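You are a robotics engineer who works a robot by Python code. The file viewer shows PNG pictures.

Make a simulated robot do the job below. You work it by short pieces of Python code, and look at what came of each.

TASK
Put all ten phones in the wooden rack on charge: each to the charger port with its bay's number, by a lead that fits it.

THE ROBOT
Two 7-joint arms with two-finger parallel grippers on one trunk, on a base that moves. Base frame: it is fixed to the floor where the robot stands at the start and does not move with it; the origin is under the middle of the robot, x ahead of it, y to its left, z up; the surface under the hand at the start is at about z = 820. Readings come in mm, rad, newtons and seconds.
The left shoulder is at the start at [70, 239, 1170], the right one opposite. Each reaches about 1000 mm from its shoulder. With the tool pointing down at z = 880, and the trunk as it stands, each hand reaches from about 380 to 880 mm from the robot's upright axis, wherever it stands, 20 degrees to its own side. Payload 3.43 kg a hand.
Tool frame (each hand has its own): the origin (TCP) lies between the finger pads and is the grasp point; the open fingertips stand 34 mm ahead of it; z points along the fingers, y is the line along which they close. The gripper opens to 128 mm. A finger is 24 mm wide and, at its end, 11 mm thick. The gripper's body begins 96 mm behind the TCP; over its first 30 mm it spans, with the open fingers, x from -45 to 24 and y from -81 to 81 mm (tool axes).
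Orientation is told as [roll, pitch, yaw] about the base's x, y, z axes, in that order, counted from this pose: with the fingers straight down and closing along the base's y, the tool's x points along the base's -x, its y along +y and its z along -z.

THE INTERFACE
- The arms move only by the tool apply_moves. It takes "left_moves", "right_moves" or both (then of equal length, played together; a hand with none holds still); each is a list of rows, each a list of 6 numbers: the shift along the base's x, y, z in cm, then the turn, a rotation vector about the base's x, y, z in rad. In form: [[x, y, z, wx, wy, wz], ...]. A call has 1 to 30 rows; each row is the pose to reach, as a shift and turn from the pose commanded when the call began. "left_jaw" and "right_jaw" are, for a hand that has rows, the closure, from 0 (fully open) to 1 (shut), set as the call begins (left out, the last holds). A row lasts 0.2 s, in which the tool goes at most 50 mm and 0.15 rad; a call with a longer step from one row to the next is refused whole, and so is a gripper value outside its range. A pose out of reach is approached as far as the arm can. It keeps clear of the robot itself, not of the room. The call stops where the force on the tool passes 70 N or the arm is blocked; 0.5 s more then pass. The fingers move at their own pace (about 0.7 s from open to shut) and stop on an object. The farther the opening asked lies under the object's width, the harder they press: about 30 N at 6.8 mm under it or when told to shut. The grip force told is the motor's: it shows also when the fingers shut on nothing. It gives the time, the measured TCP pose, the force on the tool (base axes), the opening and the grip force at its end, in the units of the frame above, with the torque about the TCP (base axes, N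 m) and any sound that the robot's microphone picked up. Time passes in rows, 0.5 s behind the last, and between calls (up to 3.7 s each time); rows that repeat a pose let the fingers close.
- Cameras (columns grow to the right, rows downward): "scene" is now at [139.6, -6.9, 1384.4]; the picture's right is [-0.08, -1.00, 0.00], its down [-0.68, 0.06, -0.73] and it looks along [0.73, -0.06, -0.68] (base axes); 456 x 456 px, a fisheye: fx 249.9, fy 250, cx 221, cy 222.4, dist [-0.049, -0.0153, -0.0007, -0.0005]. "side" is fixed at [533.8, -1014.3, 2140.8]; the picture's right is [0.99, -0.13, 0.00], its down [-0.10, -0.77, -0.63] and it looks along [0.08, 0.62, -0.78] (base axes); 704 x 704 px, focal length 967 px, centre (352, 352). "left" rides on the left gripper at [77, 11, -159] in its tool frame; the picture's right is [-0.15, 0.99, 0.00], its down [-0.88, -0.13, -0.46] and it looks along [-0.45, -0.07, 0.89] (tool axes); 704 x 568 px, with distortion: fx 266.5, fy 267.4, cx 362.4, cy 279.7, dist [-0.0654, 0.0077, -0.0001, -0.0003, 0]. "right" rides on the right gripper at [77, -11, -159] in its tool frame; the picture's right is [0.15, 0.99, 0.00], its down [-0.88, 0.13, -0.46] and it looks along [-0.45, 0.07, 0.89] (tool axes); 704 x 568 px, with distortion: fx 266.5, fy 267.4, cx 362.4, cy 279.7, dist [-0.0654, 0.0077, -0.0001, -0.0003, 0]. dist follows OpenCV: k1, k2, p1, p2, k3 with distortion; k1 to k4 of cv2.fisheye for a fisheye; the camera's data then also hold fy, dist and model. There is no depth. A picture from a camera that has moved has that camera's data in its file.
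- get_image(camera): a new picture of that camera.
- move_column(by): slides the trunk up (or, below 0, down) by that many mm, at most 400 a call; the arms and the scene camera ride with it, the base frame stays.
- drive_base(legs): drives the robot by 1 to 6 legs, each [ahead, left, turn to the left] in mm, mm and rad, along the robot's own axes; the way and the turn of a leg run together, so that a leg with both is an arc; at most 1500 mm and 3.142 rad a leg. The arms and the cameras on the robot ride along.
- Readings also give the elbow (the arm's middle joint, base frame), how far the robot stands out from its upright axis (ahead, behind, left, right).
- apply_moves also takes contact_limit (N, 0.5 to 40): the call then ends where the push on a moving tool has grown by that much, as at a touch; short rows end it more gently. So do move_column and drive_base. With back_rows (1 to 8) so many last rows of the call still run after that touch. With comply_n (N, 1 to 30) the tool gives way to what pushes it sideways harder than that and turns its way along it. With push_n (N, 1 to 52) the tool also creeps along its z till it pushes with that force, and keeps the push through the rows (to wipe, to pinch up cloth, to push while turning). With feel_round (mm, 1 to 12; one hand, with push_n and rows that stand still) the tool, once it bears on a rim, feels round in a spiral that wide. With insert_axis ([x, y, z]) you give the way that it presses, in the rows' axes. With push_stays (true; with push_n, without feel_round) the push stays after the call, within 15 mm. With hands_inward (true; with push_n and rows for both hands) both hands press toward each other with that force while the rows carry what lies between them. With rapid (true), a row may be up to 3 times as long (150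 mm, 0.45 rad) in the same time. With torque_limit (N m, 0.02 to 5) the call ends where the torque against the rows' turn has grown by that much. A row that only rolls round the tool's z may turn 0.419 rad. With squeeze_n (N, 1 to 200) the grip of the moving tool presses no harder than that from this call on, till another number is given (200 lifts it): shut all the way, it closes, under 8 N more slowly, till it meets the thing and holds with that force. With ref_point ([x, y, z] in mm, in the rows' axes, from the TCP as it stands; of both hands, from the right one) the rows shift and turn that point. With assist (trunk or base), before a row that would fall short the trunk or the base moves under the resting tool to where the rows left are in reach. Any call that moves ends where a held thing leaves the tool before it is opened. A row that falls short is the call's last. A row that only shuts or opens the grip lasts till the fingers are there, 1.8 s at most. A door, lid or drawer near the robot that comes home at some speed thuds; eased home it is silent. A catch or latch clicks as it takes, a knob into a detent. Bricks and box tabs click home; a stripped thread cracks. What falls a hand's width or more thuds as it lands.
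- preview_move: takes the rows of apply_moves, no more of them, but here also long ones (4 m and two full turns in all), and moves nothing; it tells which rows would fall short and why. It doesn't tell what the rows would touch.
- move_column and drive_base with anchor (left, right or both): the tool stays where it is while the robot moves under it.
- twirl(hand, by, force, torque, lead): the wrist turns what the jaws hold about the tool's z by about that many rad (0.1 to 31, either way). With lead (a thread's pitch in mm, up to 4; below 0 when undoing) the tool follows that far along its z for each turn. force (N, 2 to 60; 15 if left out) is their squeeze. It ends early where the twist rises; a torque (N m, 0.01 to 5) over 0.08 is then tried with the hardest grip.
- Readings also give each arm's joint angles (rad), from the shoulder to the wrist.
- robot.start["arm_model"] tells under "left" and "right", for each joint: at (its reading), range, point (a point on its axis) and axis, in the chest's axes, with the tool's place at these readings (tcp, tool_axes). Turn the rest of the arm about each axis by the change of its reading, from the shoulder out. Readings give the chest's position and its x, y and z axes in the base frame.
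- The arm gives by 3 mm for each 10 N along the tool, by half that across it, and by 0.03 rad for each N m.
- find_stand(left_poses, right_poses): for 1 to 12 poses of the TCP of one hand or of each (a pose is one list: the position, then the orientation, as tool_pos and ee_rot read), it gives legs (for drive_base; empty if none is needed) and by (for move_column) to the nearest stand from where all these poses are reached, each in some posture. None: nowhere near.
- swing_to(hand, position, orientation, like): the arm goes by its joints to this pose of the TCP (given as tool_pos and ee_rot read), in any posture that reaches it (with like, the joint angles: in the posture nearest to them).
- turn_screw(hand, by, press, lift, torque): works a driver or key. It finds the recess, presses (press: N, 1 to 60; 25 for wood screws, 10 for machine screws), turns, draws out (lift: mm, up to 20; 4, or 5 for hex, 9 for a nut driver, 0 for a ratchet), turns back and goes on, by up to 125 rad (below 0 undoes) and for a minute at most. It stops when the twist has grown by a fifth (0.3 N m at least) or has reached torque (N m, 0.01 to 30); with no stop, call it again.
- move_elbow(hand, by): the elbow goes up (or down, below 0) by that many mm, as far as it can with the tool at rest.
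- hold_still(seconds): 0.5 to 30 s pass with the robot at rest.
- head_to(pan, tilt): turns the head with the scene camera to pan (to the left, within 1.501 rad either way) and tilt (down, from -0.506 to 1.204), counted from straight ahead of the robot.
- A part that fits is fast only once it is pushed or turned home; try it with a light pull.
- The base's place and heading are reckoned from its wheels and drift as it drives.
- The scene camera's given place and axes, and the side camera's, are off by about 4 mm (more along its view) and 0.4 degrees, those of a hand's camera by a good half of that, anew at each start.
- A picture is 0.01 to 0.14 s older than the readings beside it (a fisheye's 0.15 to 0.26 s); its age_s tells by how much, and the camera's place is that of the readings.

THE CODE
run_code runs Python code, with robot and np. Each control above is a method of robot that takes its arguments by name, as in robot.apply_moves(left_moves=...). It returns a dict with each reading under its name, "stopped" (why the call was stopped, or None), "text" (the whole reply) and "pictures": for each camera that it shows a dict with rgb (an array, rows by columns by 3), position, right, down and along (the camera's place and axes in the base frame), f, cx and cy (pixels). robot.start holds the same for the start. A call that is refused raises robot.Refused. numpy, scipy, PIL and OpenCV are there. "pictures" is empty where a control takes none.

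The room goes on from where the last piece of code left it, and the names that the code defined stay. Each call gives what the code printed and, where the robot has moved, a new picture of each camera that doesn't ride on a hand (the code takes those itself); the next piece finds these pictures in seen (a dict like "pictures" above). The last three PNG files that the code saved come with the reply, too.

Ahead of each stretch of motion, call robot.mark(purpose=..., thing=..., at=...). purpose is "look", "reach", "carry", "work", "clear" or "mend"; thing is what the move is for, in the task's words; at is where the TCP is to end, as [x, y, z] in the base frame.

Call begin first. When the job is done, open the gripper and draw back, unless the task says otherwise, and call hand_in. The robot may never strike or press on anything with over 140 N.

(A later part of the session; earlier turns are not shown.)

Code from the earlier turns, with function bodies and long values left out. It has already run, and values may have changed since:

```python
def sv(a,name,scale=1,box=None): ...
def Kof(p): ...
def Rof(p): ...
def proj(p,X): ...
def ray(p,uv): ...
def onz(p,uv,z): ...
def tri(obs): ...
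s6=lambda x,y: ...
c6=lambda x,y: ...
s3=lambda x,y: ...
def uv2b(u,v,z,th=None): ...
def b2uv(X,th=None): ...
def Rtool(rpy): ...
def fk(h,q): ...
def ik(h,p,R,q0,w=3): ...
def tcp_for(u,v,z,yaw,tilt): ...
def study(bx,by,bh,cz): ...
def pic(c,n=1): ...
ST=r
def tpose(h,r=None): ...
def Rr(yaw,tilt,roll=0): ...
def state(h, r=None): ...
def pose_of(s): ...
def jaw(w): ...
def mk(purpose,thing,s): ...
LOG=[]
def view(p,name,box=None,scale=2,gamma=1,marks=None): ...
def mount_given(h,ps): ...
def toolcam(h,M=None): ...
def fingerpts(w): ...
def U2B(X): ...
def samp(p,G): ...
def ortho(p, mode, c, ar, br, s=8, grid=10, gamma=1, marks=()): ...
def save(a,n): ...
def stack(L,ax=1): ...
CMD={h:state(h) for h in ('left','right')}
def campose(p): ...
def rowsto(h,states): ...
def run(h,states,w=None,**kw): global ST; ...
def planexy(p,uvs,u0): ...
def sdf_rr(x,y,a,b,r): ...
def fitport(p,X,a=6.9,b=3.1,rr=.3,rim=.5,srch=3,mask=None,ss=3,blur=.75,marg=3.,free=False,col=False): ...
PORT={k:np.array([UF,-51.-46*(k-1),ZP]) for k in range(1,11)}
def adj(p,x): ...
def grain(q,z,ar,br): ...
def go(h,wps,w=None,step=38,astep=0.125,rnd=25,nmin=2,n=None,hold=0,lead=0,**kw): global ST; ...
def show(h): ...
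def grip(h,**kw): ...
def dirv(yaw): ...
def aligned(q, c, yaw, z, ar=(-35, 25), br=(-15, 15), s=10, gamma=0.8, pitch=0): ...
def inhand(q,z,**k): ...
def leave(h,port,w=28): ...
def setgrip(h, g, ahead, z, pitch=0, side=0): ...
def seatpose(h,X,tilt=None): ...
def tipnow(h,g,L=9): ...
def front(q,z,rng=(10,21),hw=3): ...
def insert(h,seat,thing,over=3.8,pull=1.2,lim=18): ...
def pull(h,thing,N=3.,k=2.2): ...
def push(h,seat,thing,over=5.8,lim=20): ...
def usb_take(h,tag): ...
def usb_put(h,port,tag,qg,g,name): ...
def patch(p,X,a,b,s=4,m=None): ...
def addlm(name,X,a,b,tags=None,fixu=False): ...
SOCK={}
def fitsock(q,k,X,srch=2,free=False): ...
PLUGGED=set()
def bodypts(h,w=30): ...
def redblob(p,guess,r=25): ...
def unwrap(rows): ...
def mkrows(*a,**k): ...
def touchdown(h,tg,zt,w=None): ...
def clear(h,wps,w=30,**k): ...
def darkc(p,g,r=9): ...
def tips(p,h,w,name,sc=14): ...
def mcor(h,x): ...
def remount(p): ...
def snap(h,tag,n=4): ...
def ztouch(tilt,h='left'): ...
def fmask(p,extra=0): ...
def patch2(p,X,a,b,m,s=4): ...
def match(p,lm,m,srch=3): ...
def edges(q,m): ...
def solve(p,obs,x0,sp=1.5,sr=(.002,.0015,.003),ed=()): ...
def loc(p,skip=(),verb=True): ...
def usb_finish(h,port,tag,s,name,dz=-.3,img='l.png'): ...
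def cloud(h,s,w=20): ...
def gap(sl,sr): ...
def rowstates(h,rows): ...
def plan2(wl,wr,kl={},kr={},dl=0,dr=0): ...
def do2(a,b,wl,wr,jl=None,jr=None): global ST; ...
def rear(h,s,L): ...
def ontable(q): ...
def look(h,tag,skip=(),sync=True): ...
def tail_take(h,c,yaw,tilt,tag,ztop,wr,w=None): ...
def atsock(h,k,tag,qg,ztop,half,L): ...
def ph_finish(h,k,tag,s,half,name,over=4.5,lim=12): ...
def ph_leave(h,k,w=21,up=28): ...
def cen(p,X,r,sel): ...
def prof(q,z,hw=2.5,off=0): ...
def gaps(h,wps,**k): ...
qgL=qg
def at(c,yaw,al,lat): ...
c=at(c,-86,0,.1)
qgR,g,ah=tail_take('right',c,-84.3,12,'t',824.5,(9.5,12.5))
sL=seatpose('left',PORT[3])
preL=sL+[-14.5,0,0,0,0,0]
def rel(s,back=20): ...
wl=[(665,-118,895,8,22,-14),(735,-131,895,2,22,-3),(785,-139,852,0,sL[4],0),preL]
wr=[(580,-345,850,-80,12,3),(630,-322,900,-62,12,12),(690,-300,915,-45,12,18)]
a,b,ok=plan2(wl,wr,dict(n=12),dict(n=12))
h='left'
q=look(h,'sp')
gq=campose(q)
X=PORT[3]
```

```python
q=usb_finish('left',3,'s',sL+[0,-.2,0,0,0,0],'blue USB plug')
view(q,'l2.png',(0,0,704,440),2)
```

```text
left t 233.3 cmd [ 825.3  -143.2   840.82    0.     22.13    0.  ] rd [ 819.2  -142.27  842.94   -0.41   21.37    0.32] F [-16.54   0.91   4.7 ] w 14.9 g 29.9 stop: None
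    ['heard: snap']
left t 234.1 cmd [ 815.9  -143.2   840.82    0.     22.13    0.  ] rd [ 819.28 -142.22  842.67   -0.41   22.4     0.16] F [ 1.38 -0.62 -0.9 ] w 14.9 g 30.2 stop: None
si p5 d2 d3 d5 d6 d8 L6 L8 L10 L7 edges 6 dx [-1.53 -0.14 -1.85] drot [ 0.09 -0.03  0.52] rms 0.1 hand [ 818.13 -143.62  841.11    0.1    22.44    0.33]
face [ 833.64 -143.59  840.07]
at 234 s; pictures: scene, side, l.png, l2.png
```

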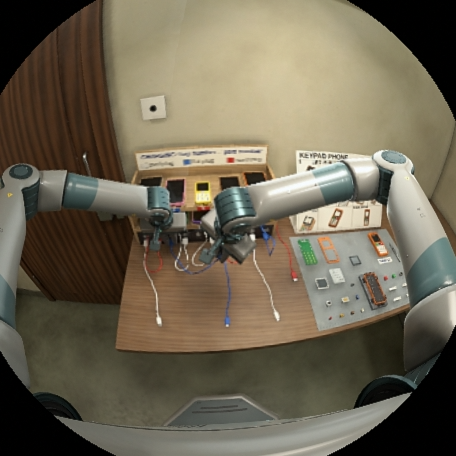

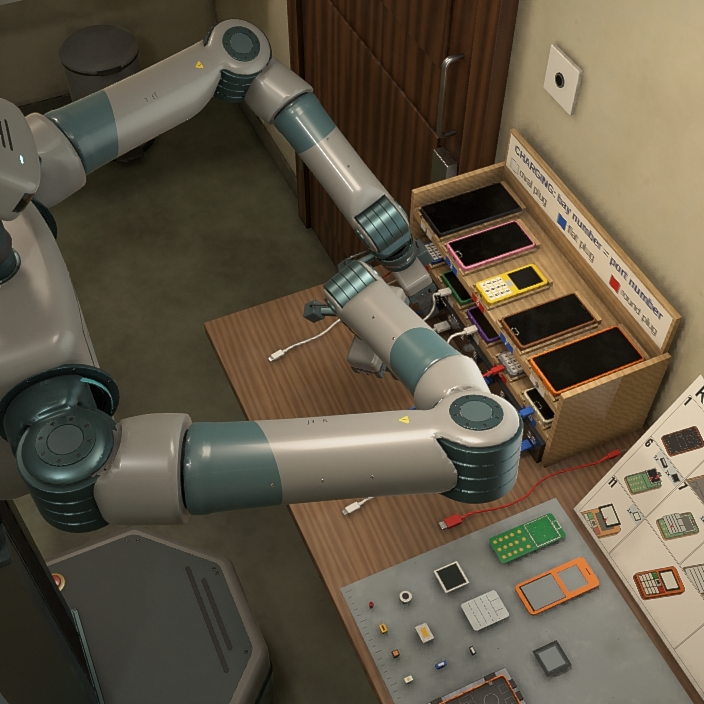

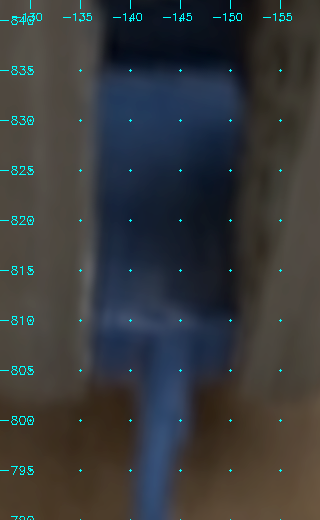

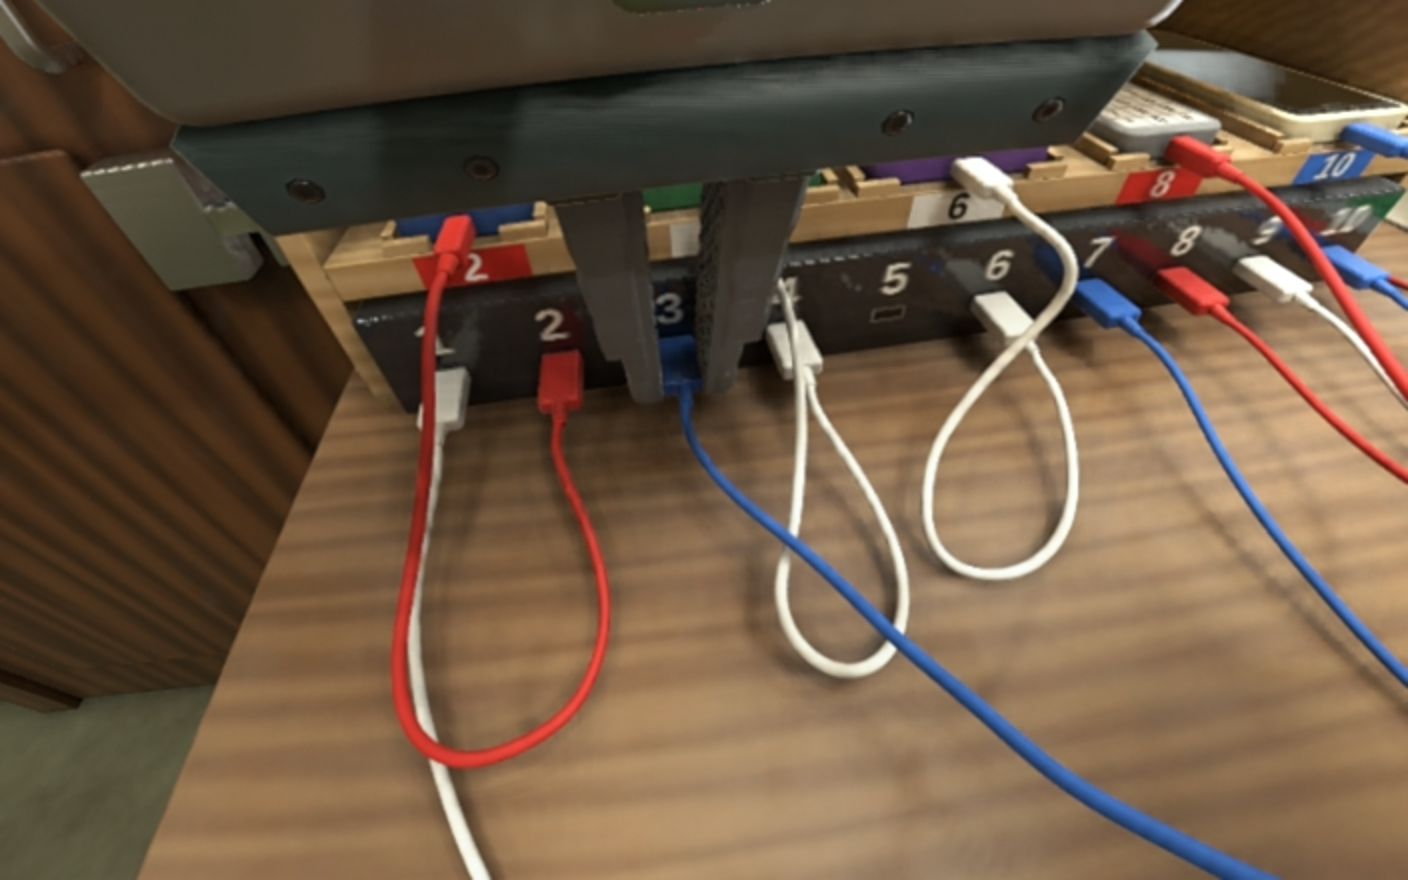

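```python
save(ortho(q,'top',843.7,(795,845),(-205,-80),10,5,.7),'l.png')
T={p['tag']:p for p in LOG}
for t in ['di','hi','ii','ji','si']:
    p=T[t];print(t,p['hand'],campose(p['L']),p['st'])
```

```text
di left [ 818.58 -280.97  840.97   -0.31   22.13   -0.27] [ 820.88 -280.86  842.08   -0.69   22.     -0.37]
hi right [ 817.9  -418.87  842.21   -0.12   22.13   -0.02] [ 816.88 -417.56  841.89   -0.23   22.06   -0.11]
ii right [ 818.44 -464.55  842.78    0.01   22.55    0.32] [ 819.72 -462.48  841.33   -0.14   22.69    0.26]
ji right [ 818.8  -372.69  842.16    0.17   21.98    0.11] [ 818.89 -371.67  840.51    0.1    22.17    0.16]
si left [ 818.13 -143.62  841.11    0.1    22.44    0.33] [ 819.28 -142.22  842.67   -0.41   22.4     0.16]
at 234 s; pictures: l.png
```

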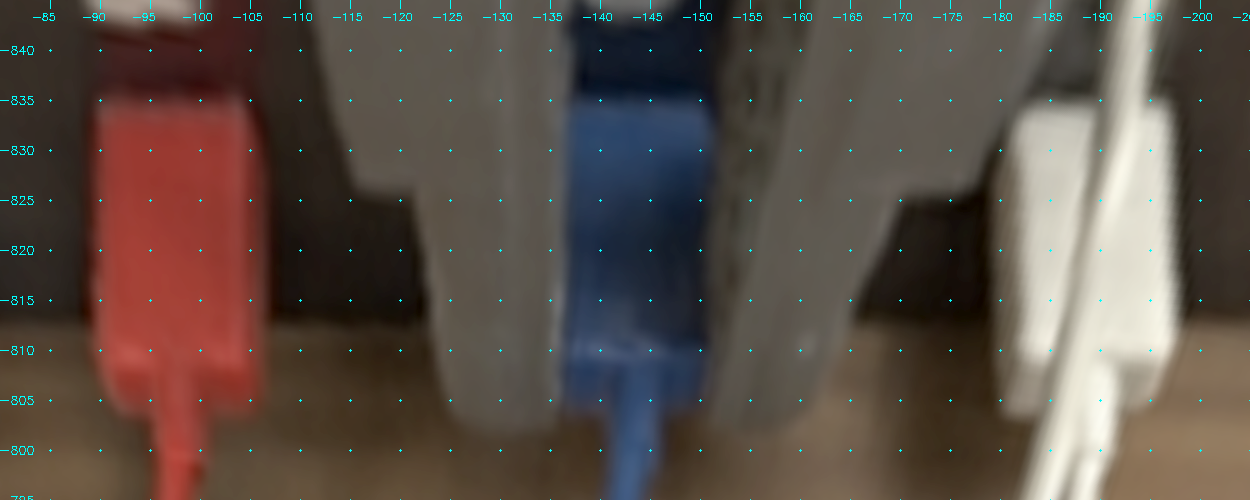

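```python
q1=T['s1']['L'];save(aligned(q1,(544,-115),190,824.9,(-25,25),(-20,20),14),'l.png')
sR=seatpose('right',SOCK[3]);preR=sR+[-13,0,0,0,0,0];print(sR)
c=CMD['left'].copy()
eL=c+[-10,1,24,0,0,0]
hovW1=[550,-114,847,190,12]
sv=CMD['left'].copy();CMD['left']=eL.copy()
wl=[(778,-128,930,5,20),(680,-85,945,55,15),(590,-90,900,140,12),hovW1]
wr=[(700,-290,935,-42,12,16),(745,-225,978,-22,12,7),(797,-170,sR[2]+4,-3,sR[4],0),preR]
a,b,ok=plan2(wl,wr,dict(astep=.14),dict(step=30),dr=17)
CMD['left']=sv
```

```text
[ 831.4  -166.01  981.56    0.     12.3     0.  ]
27 gap [33, 34, 36, 37, 40, 40, 42, 34, 26, 18, 16, 14, 11, 8, 9, 11, 10, 10, 6, 6, 2, 4, 2, 4, 2, 14, 19]
every row is in reach
at 234 s; pictures: scene, side, l.png
```

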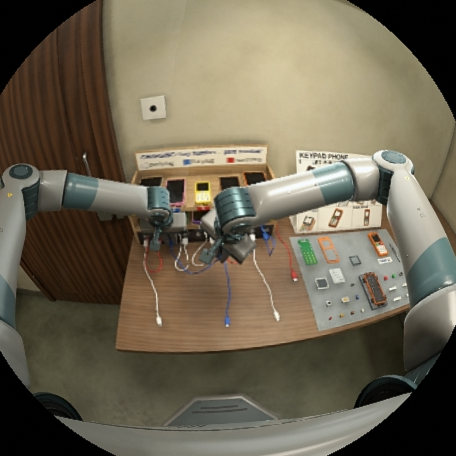

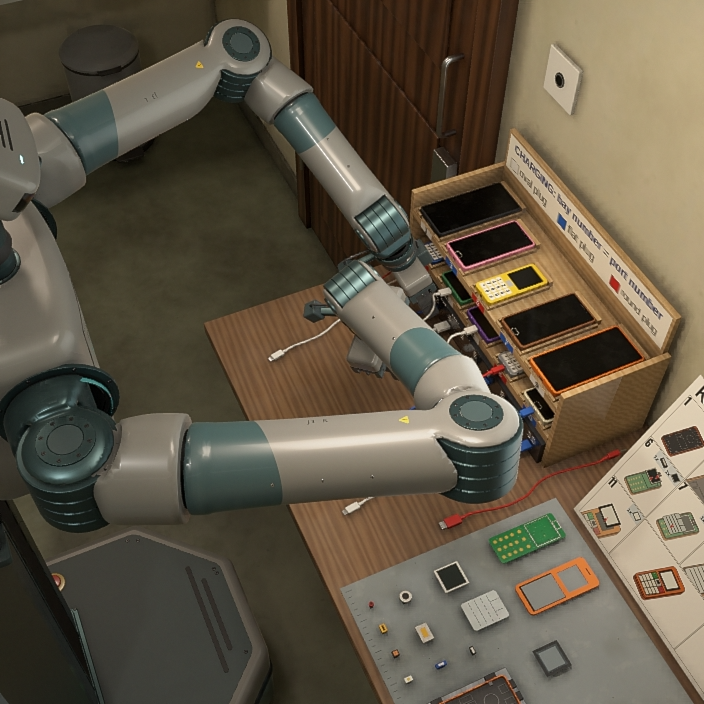

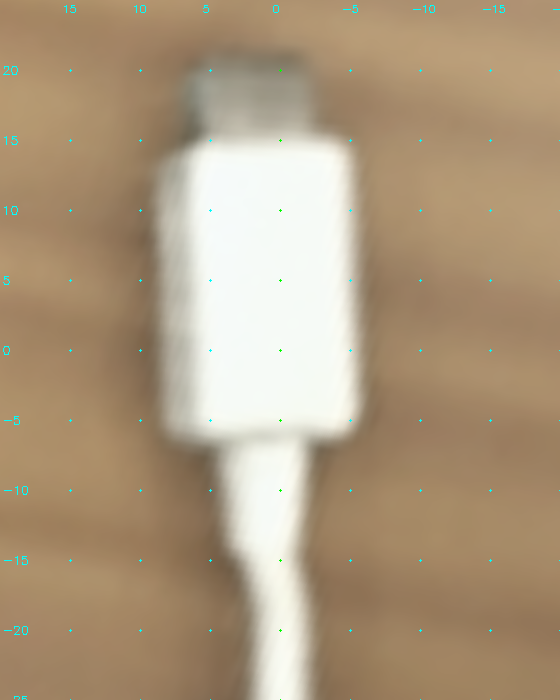

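```python
CMD['left']=eL.copy()
wl=[(778,-122,930,3,20),(700,-45,950,40,15),(595,-22,925,115,12),(552,-50,885,170,12)]
a,b,ok=plan2(wl,wr,dict(astep=.14),dict(step=30),dr=15)
clear('left',wl,w=22,astep=.14)
CMD['left']=sv
print(gap(wl[-1]+(0,),sR))
```

```text
25 gap [34, 36, 45, 54, 65, 79, 90, 87, 79, 72, 68, 67, 69, 70, 71, 65, 51, 40, 40, 39, 33, 27, 33, 44, 46]
every row is in reach
rows 25 rack clearance [28, 45, 61, 75, 89, 103, 115, 122, 124, 122, 122, 126, 134, 144, 147, 148, 149, 149, 151, 155, 162, 162, 160, 160, 161] | every row is in reach
52.0
at 234 s; pictures: scene, side
```

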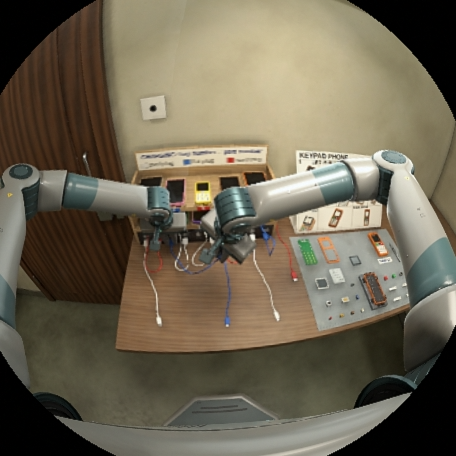

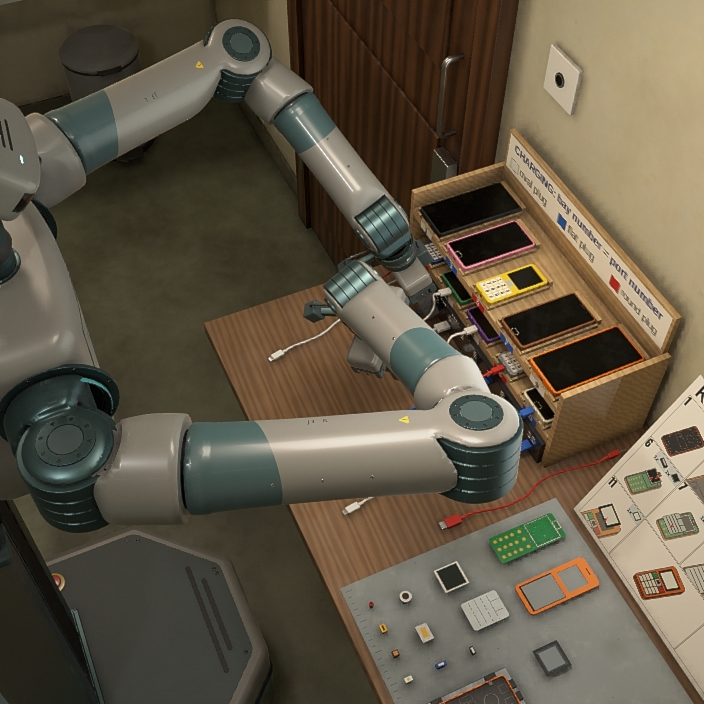

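```python
qr=look('right','t2')
wl=[(778,-122,930,3,20),(700,-45,950,40,15),(595,-20,925,115,12),(552,-45,885,172,12)]
wr=[(712,-282,942,-28,12,14),(758,-222,980,-9,12,5),(797,-171,sR[2]+4,-1,sR[4],0),preR]
CMD['left']=eL.copy()
a,b,ok=plan2(wl,wr,dict(astep=.14),dict(step=30),dr=15)
mg=min(gap(x,y) for x,y in zip(rowstates('left',a),rowstates('right',b)));CMD['left']=sv
assert ok and mg>28
mk('clear','let go of the plug in port 3',eL);go('left',[eL],w=22,lead=1,step=20)
a,b,ok=plan2(wl,wr,dict(astep=.14),dict(step=30),dr=15);assert ok
mk('carry','flat plug of the blue lead to phone 3',preR)
do2(a,b,wl,wr)
q=atsock('right',3,'t',qgR,824.5,3.1,7)
```

```text
t2 d1 d4 d5 d6 L5 edges 5 dx [-0.51 -2.38 -0.54] drot [-0.14  0.04  0.16] rms 0.1 hand [ 687.25 -299.38  914.61  -45.04   11.64   18.14]
25 gap [36, 38, 47, 56, 67, 81, 92, 87, 79, 73, 69, 69, 71, 72, 74, 75, 70, 63, 54, 45, 41, 43, 44, 49, 54]
every row is in reach
left t 235.6 cmd [ 807.51 -142.62  865.11    0.1    22.44    0.33] rd [ 807.58 -141.06  866.16   -0.36   21.94    0.16] F [-0.57  0.17  0.8 ] w 22.1 g 0.1 stop: None
25 gap [36, 38, 47, 56, 67, 81, 92, 87, 79, 73, 69, 69, 71, 72, 74, 75, 70, 63, 54, 45, 41, 43, 44, 49, 54]
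every row is in reach
left t 241.8 cmd [552. -45. 885. 172.  12.   0.] rd [553.59 -41.46 885.69 171.57  11.52  -0.39] F [-0.59 -0.24  0.2 ] w 22.1 g 0.0 stop: None
right t 241.8 cmd [ 818.4  -166.01  981.56    0.     12.3     0.  ] rd [ 818.95 -164.29  982.3    -0.19   12.49    0.  ] F [-0.22 -1.08 -0.8 ] w 10.8 g 30.0 stop: None
tp L1 L5 L7 L9 edges 6 dx [-0.98 -2.58  0.04] drot [-0.11  0.1   0.14] rms 0.16 hand [ 817.03 -164.47  982.96   -0.03   12.45    0.04]
tip err [-7.37  1.53  1.46]
at 242 s; pictures: scene, side, l.png, l2.png
```

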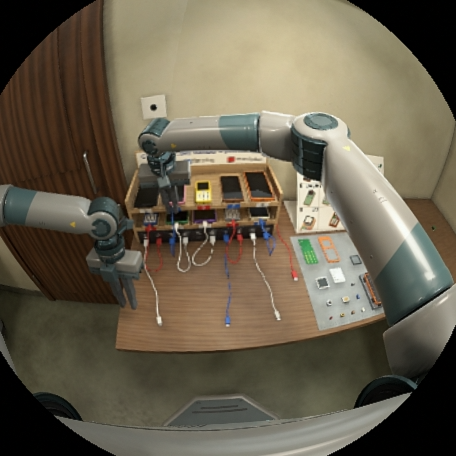

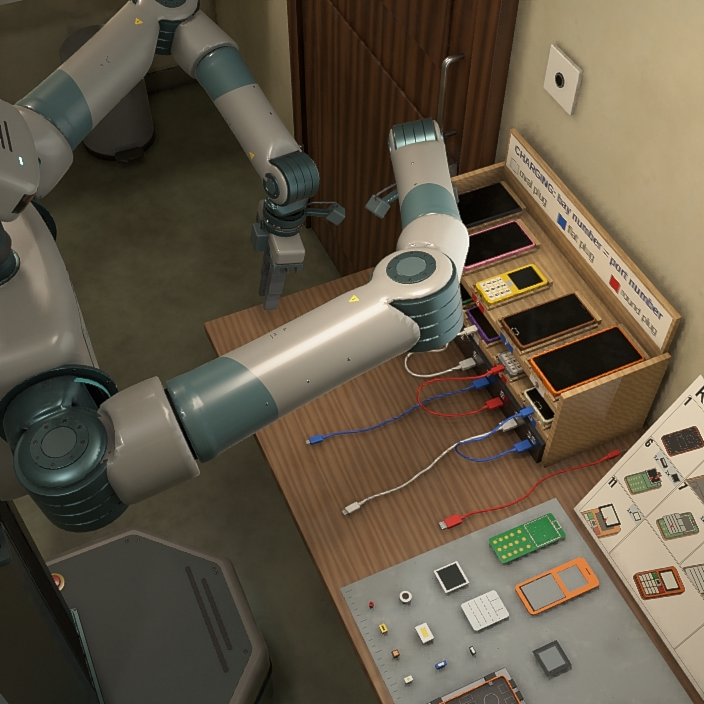

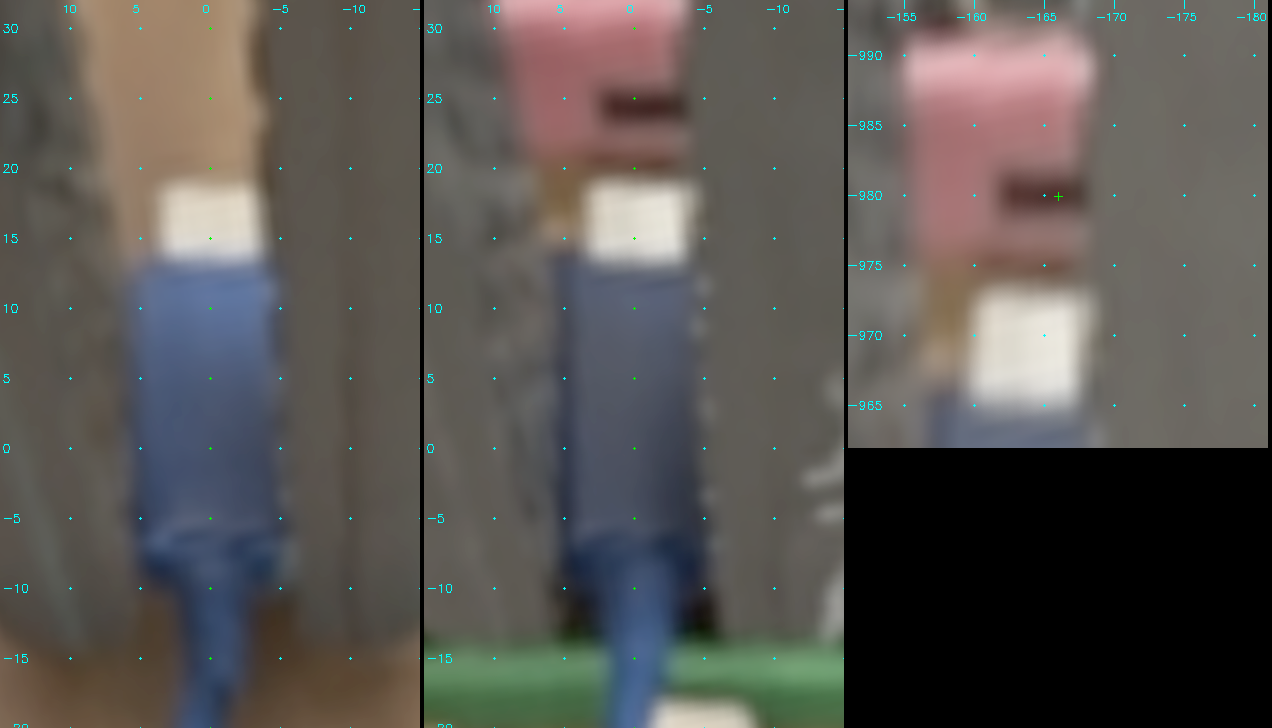

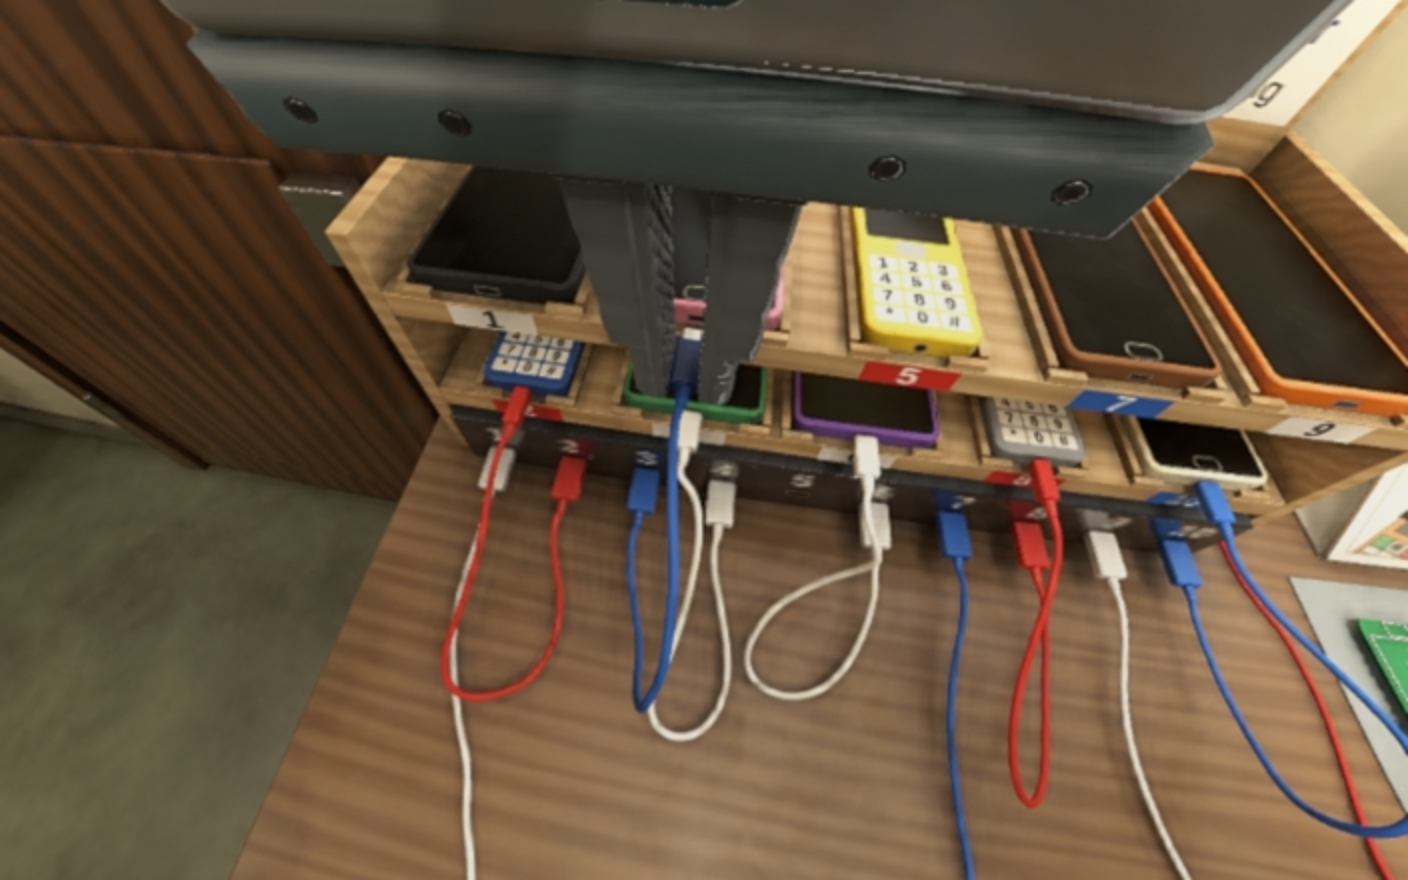

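```python
save(stack([ortho(q,'front',845,(970,992),(SOCK[k][1]-12,SOCK[k][1]+12),12,5,.7,marks=[(SOCK[k][2],SOCK[k][1])]) for k in (1,3,5,7,9)]),'l.png')
print(SOCK)
```

```text
{2: array([845.03, -74.07, 899.87]), 4: array([ 845.14, -165.86,  899.83]), 6: array([ 845.11, -257.8 ,  899.81]), 8: array([ 844.8 , -349.44,  900.03]), 10: array([ 844.99, -441.7 ,  899.89]), 1: array([845. , -74. , 979.9]), 3: array([ 845. , -166. ,  979.9]), 5: array([ 845. , -258. ,  979.9]), 7: array([ 845. , -350. ,  979.9]), 9: array([ 845. , -442. ,  979.9])}
at 242 s; pictures: l.png
```

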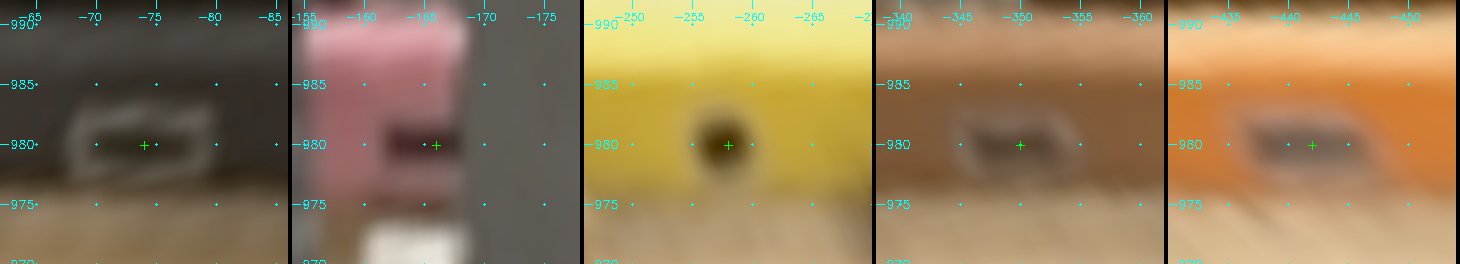

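```python
for k,v in ((1,-73.8),(3,-165.65),(5,-257.6),(7,-349.6),(9,-441.5)): SOCK[k]=np.array([845,v,980.])
sR=seatpose('right',SOCK[3])+[0,.1,-.5,0,0,0]
q=ph_finish('right',3,'t',sR,3.1,'flat plug')
```

```text
right t 243.3 cmd [ 835.9  -165.56  981.16    0.     12.3     0.  ] rd [ 825.8  -165.17  979.66   -0.25   12.15    0.  ] F [0.4 0.3 2.1] w 10.8 g 30.0 stop: stopped in row 5 (right hand): the force on the tool changed by as much as was asked; the commanded pose now lies on the row's line, as far along as the tool got
ti L1 L5 L7 L9 edges 6 dx [ 1.87 -2.76  0.13] drot [-0.07  0.04  0.12] rms 0.21 hand [ 824.41 -165.44  980.75   -0.08   12.1     0.02]
face [ 838.   -165.45  979.05]
Traceback (most recent call last):
  File "code111", line 3, in <module>
    q=ph_finish('right',3,'t',sR,3.1,'flat plug')
  File "code81", line 6, in ph_finish
    assert ok
           ^^
AssertionError
at 243 s; pictures: scene, side, l.png
```

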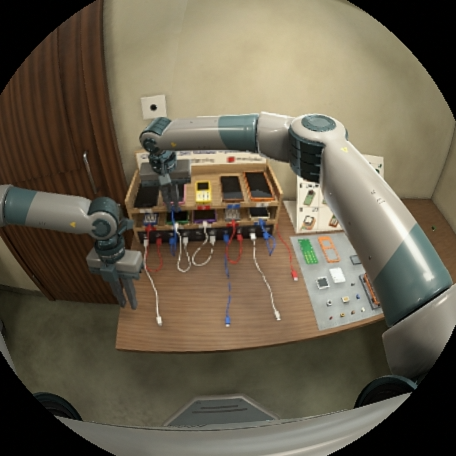

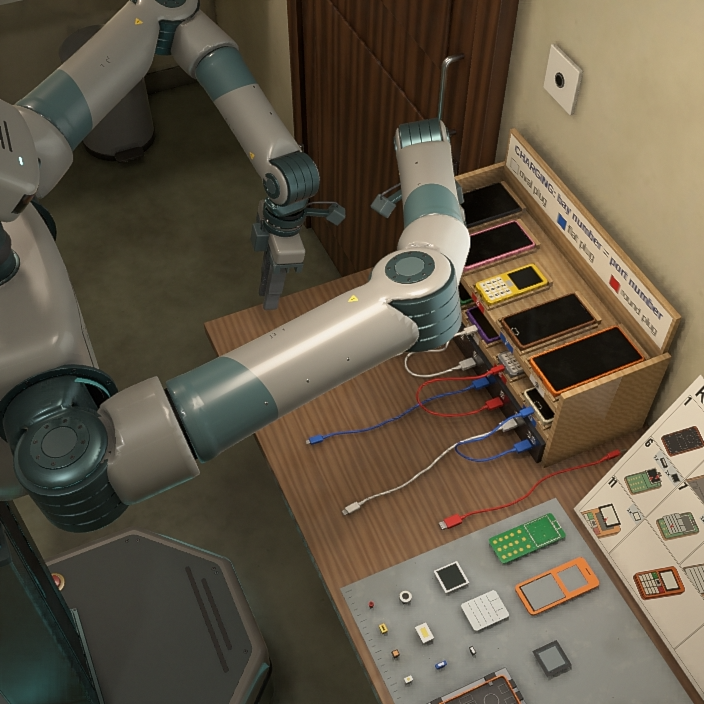

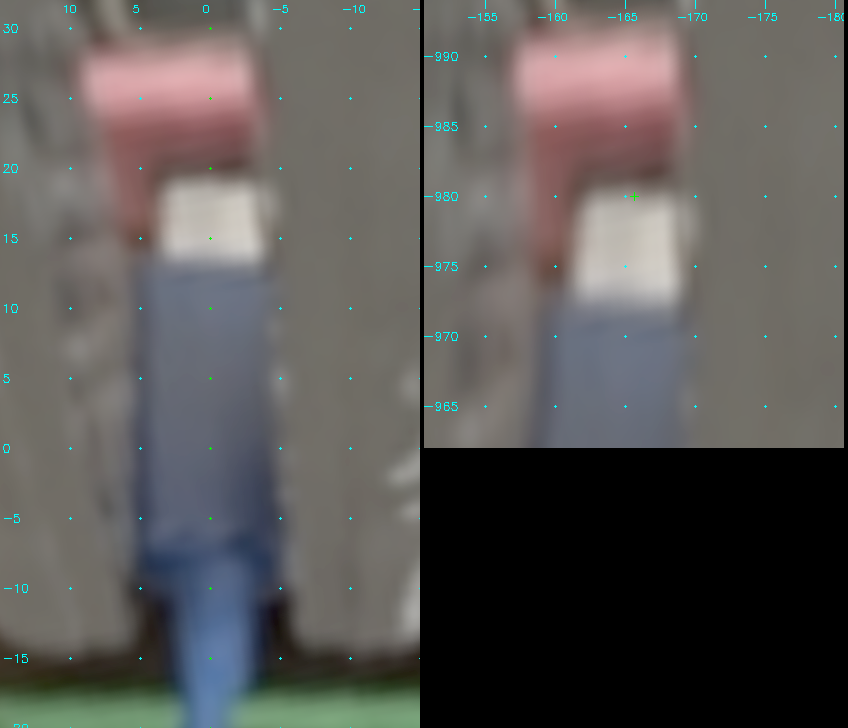

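```python
h='right';q=LOG[-1]['L'];c=campose(q);CMD[h]=c.copy()
s2=np.array([sR[0],c[1]-.3,c[2]+.85,0,c[4]+.1,0])
mk('mend','raise the flat plug to the socket of phone 3',s2)
x0=c[0]-s2[0]
xs=[x0-1.2,x0-.6,x0+1.2,x0+3.5,-1.2,1.2,3,4.5]
run(h,[s2+[x,0,0,0,0,0] for x in xs],contact_limit=12);ok='snap' in ST['text']
q=look(h,'ti2',sync=False);gq=campose(q);print('face',tipnow(h,gq,0));X=SOCK[3]
save(stack([inhand(q,3.1+tipnow(h,gq,0)[2],s=14,gamma=.6),ortho(q,'front',845,(X[2]-18,X[2]+14),(X[1]-15,X[1]+15),14,5,.6,marks=[(X[2],X[1])])]),'l.png')
```

```text
right t 245.2 cmd [ 835.9  -165.74  981.6     0.     12.2     0.  ] rd [ 833.27 -164.98  981.38    0.43   11.46   -0.06] F [-7.6   0.09 -0.2 ] w 10.8 g 29.6 stop: None
    ['heard: snap']
ti2 L1 L5 L7 edges 6 dx [-0.08 -1.82 -0.34] drot [-0.    0.07  0.06] rms 0.17 hand [ 831.13 -166.16  981.23    0.55   11.42    0.07]
face [ 844.7  -166.02  979.37]
at 245 s; pictures: scene, side, l.png
```

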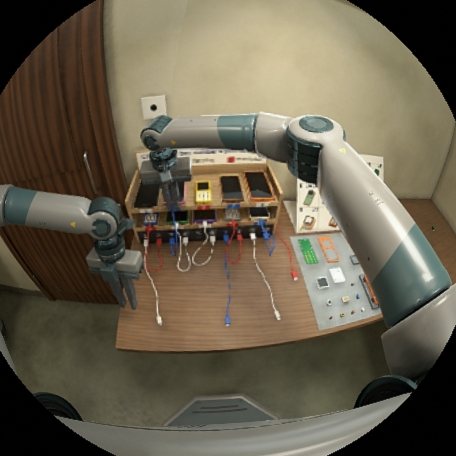

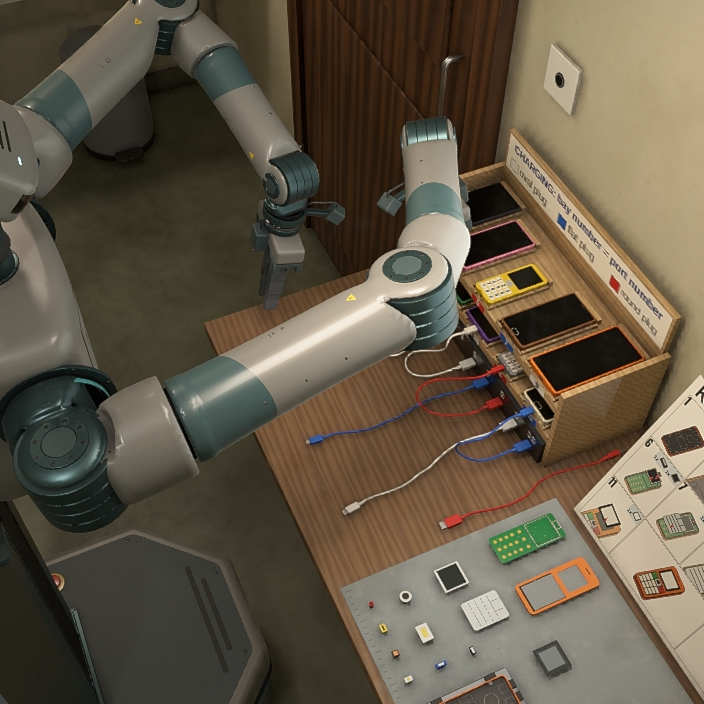

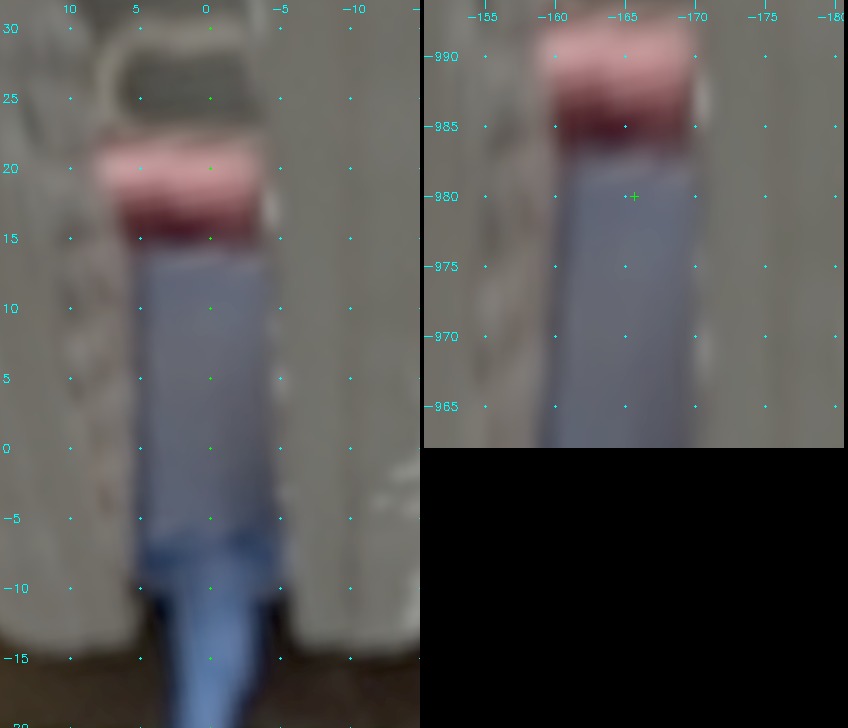

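```python
f=pull('right','the plug in phone 3',N=2.6,k=1.7)
q=look('right','tj',sync=False);gq=campose(q);print('face',tipnow('right',gq,0));CMD['right']=gq-[f/1.7,0,0,0,0,0];PLUGGED.add(3)
im=inhand(q,3.1+tipnow('right',gq,0)[2],s=14,gamma=.6)
ql=look('left','u0')
save(stack([im,aligned(ql,(543,-115.7),190,824.9,(-25,25),(-20,20),14)]),'l.png')
qt1=T['tg']['L'] if 'tg' in T else None
T={p['tag']:p for p in LOG}
save(stack([aligned(T['t1']['L'],(535,-305),-180,824.5,(-25,25),(-20,20),12),aligned(T['tg']['L'],(535,-305),-180,824.5,(-25,25),(-20,20),12),aligned(ql,(535,-305),-180,824.5,(-25,25),(-20,20),12)]),'l2.png')
```

```text
right t 245.9 cmd [ 829.9  -165.74  981.6     0.     12.2     0.  ] rd [ 832.18 -165.83  979.89    0.32   12.38    0.  ] F [ 4.21  1.14 -0.2 ] w 10.8 g 29.8 stop: None
tj d7 L1 L5 L7 L9 edges 6 dx [ 0.04 -2.14 -1.25] drot [-0.1   0.13  0.26] rms 0.21 hand [ 831.19 -166.45  980.79    0.53   12.3     0.09]
face [ 844.79 -166.32  979.13]
u0 too few landmarks; hand [554.24 -44.9  885.18 172.04  11.62  -0.49]
   from readings [552.24 -43.67 884.76 172.04  11.62  -0.49]
at 246 s; pictures: scene, side, l.png, l2.png
```

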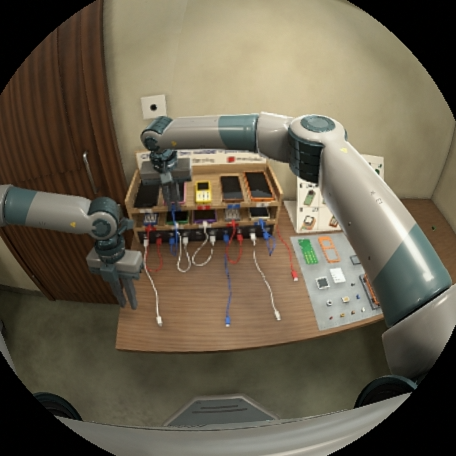

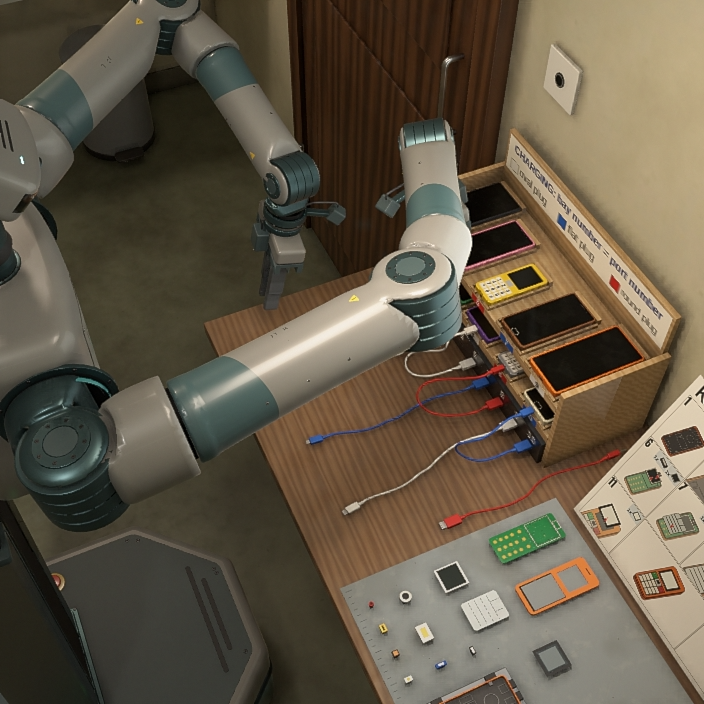

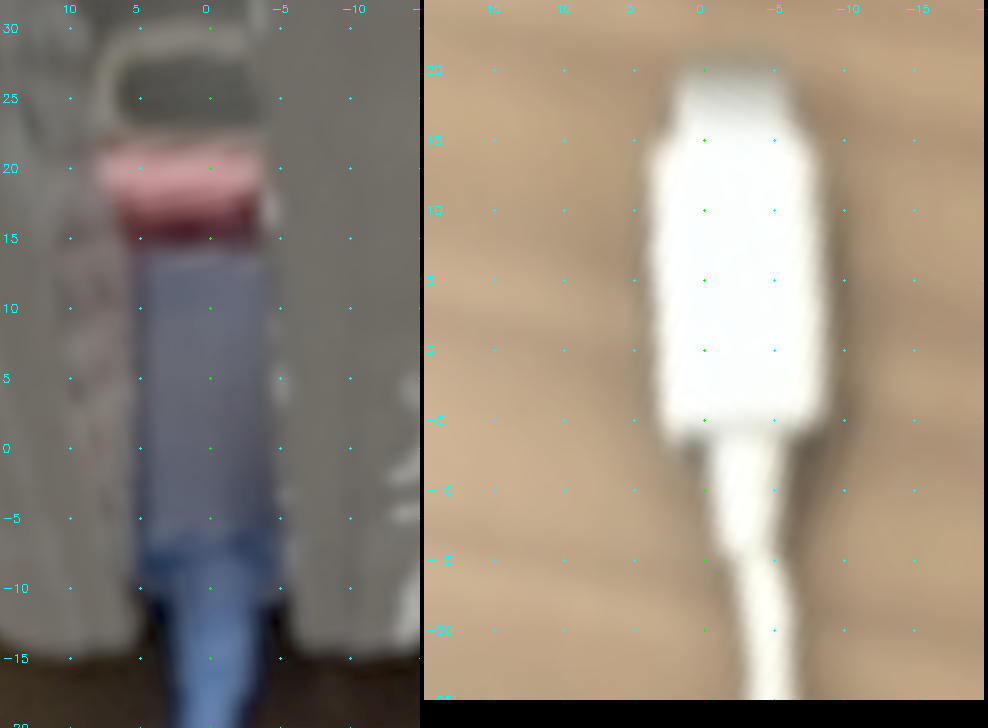

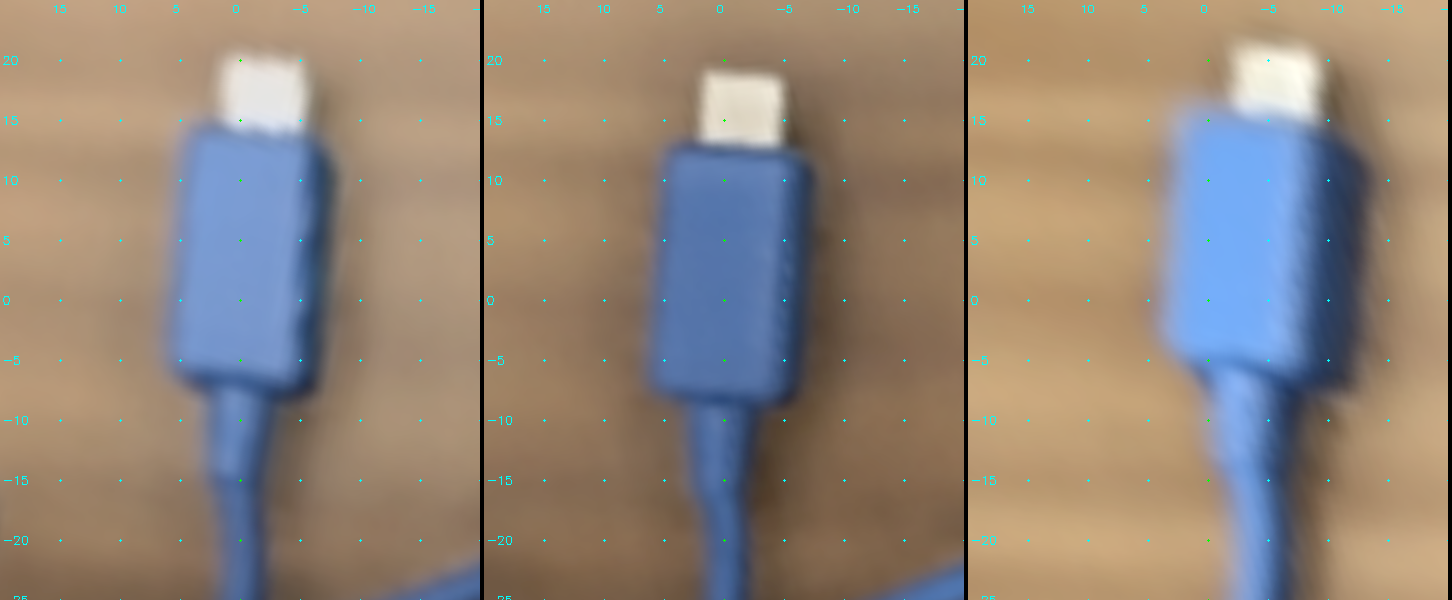

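```python
cW1=at((543,-115.7),190,1.5,-2.8);hovW1=[*(cW1-6*dirv(192.5)),847,192.5,12]
cB1=np.array([535.3,-304.8]);hovB1=[*(cB1-6*dirv(-183.5)),847,-183.5,12]
svR=CMD['right'].copy();eR=svR+[-12,0,28,0,0,0];CMD['right']=eR.copy();CMD['left']=campose(ql)
wr=[(765,-215,1025,-15,12),(660,-340,985,-80,12),(570,-345,905,-150,12),hovB1]
wl=[(550,-90,870,186,12),hovW1]
a,b,ok=plan2(wl,wr,dict(step=20),dict(astep=.14,step=42),dl=19)
clear('right',wr,w=22,astep=.14,step=42)
CMD['right']=svR
```

```text
25 gap [55, 54, 54, 57, 61, 61, 63, 66, 72, 79, 83, 86, 88, 87, 90, 96, 106, 116, 112, 102, 86, 69, 53, 38, 30]
every row is in reach
rows 25 rack clearance [34, 57, 71, 79, 89, 99, 110, 121, 132, 143, 153, 151, 149, 148, 149, 153, 154, 158, 164, 161, 158, 156, 158, 162, 162] | every row is in reach
at 246 s; pictures: scene, side
```

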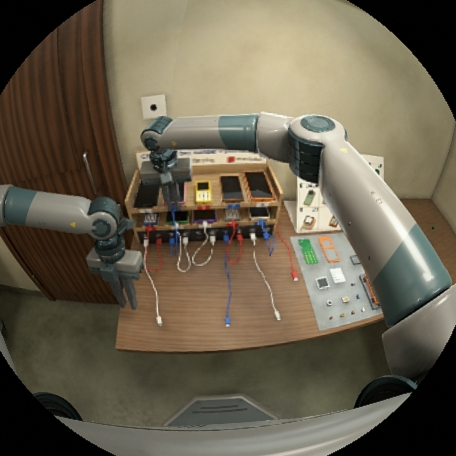

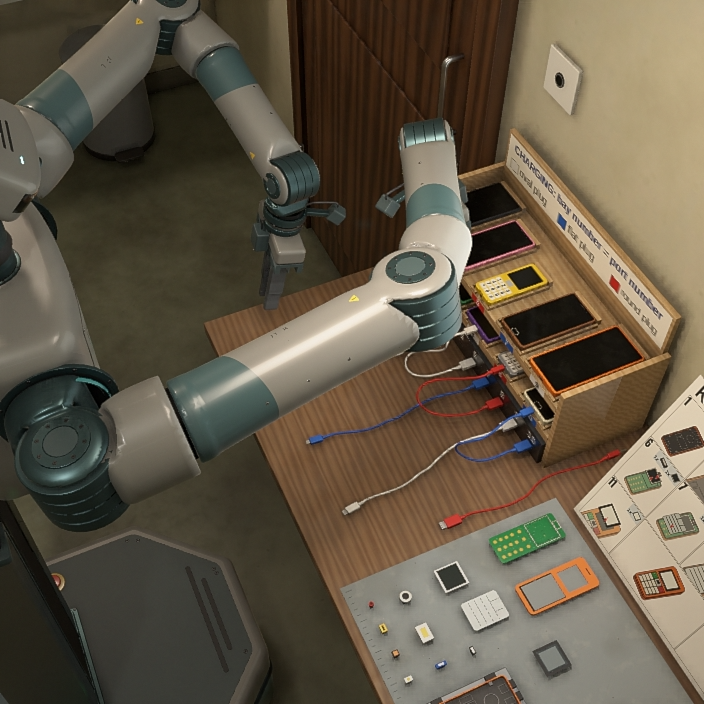

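```python
mk('clear','let go of the plug in phone 3',eR);go('right',[eR],w=21,lead=1,step=20)
a,b,ok=plan2(wl,wr,dict(step=20),dict(astep=.14,step=42),dl=19);assert ok
mk('reach','phone plugs of the leads from ports 1 and 7',[*cW1,821.3,192.5,12])
do2(a,b,wl,wr)
ql=look('left','u1');qr=look('right','v1')
save(stack([aligned(ql,cW1,192.5,824.9,(-22,25),(-18,18),14),aligned(qr,cB1,-183.5,824.5,(-22,25),(-18,18),14)]),'l.png');view(ql,'l2.png',None,1.5)
```

```text
right t 248.3 cmd [ 816.71 -166.45 1008.79    0.53   12.3     0.09] rd [ 818.29 -165.86 1010.09    0.31   12.38   -0.06] F [-0.22  1.01 -0.8 ] w 21.1 g 0.0 stop: None
25 gap [55, 54, 54, 57, 61, 61, 63, 66, 72, 79, 83, 86, 88, 87, 90, 96, 106, 116, 112, 102, 86, 69, 53, 38, 30]
every row is in reach
left t 253.8 cmd [ 546.89 -111.9   847.    192.5    12.      0.  ] rd [ 547.58 -110.37  849.14  192.     11.97   -0.22] F [-0.4   0.75 -0.3 ] w 22.1 g 0.2 stop: None
right t 253.8 cmd [ 541.29 -305.17  847.   -183.5    12.      0.  ] rd [ 541.91 -304.81  848.08 -183.66   12.26   -0.06] F [ 0.09 -1.07  0.  ] w 21.1 g 0.1 stop: None
u1 too few landmarks; hand [ 549.17 -113.87  848.26  192.26   11.87   -0.34]
   from readings [ 546.33 -112.89  848.22  192.26   11.87   -0.34]
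v1 too few landmarks; hand [ 541.69 -311.5   849.73 -183.55   12.29    0.18]
   from readings [ 540.51 -307.45  849.44 -183.55   12.29    0.18]
at 254 s; pictures: scene, side, l.png, l2.png
```

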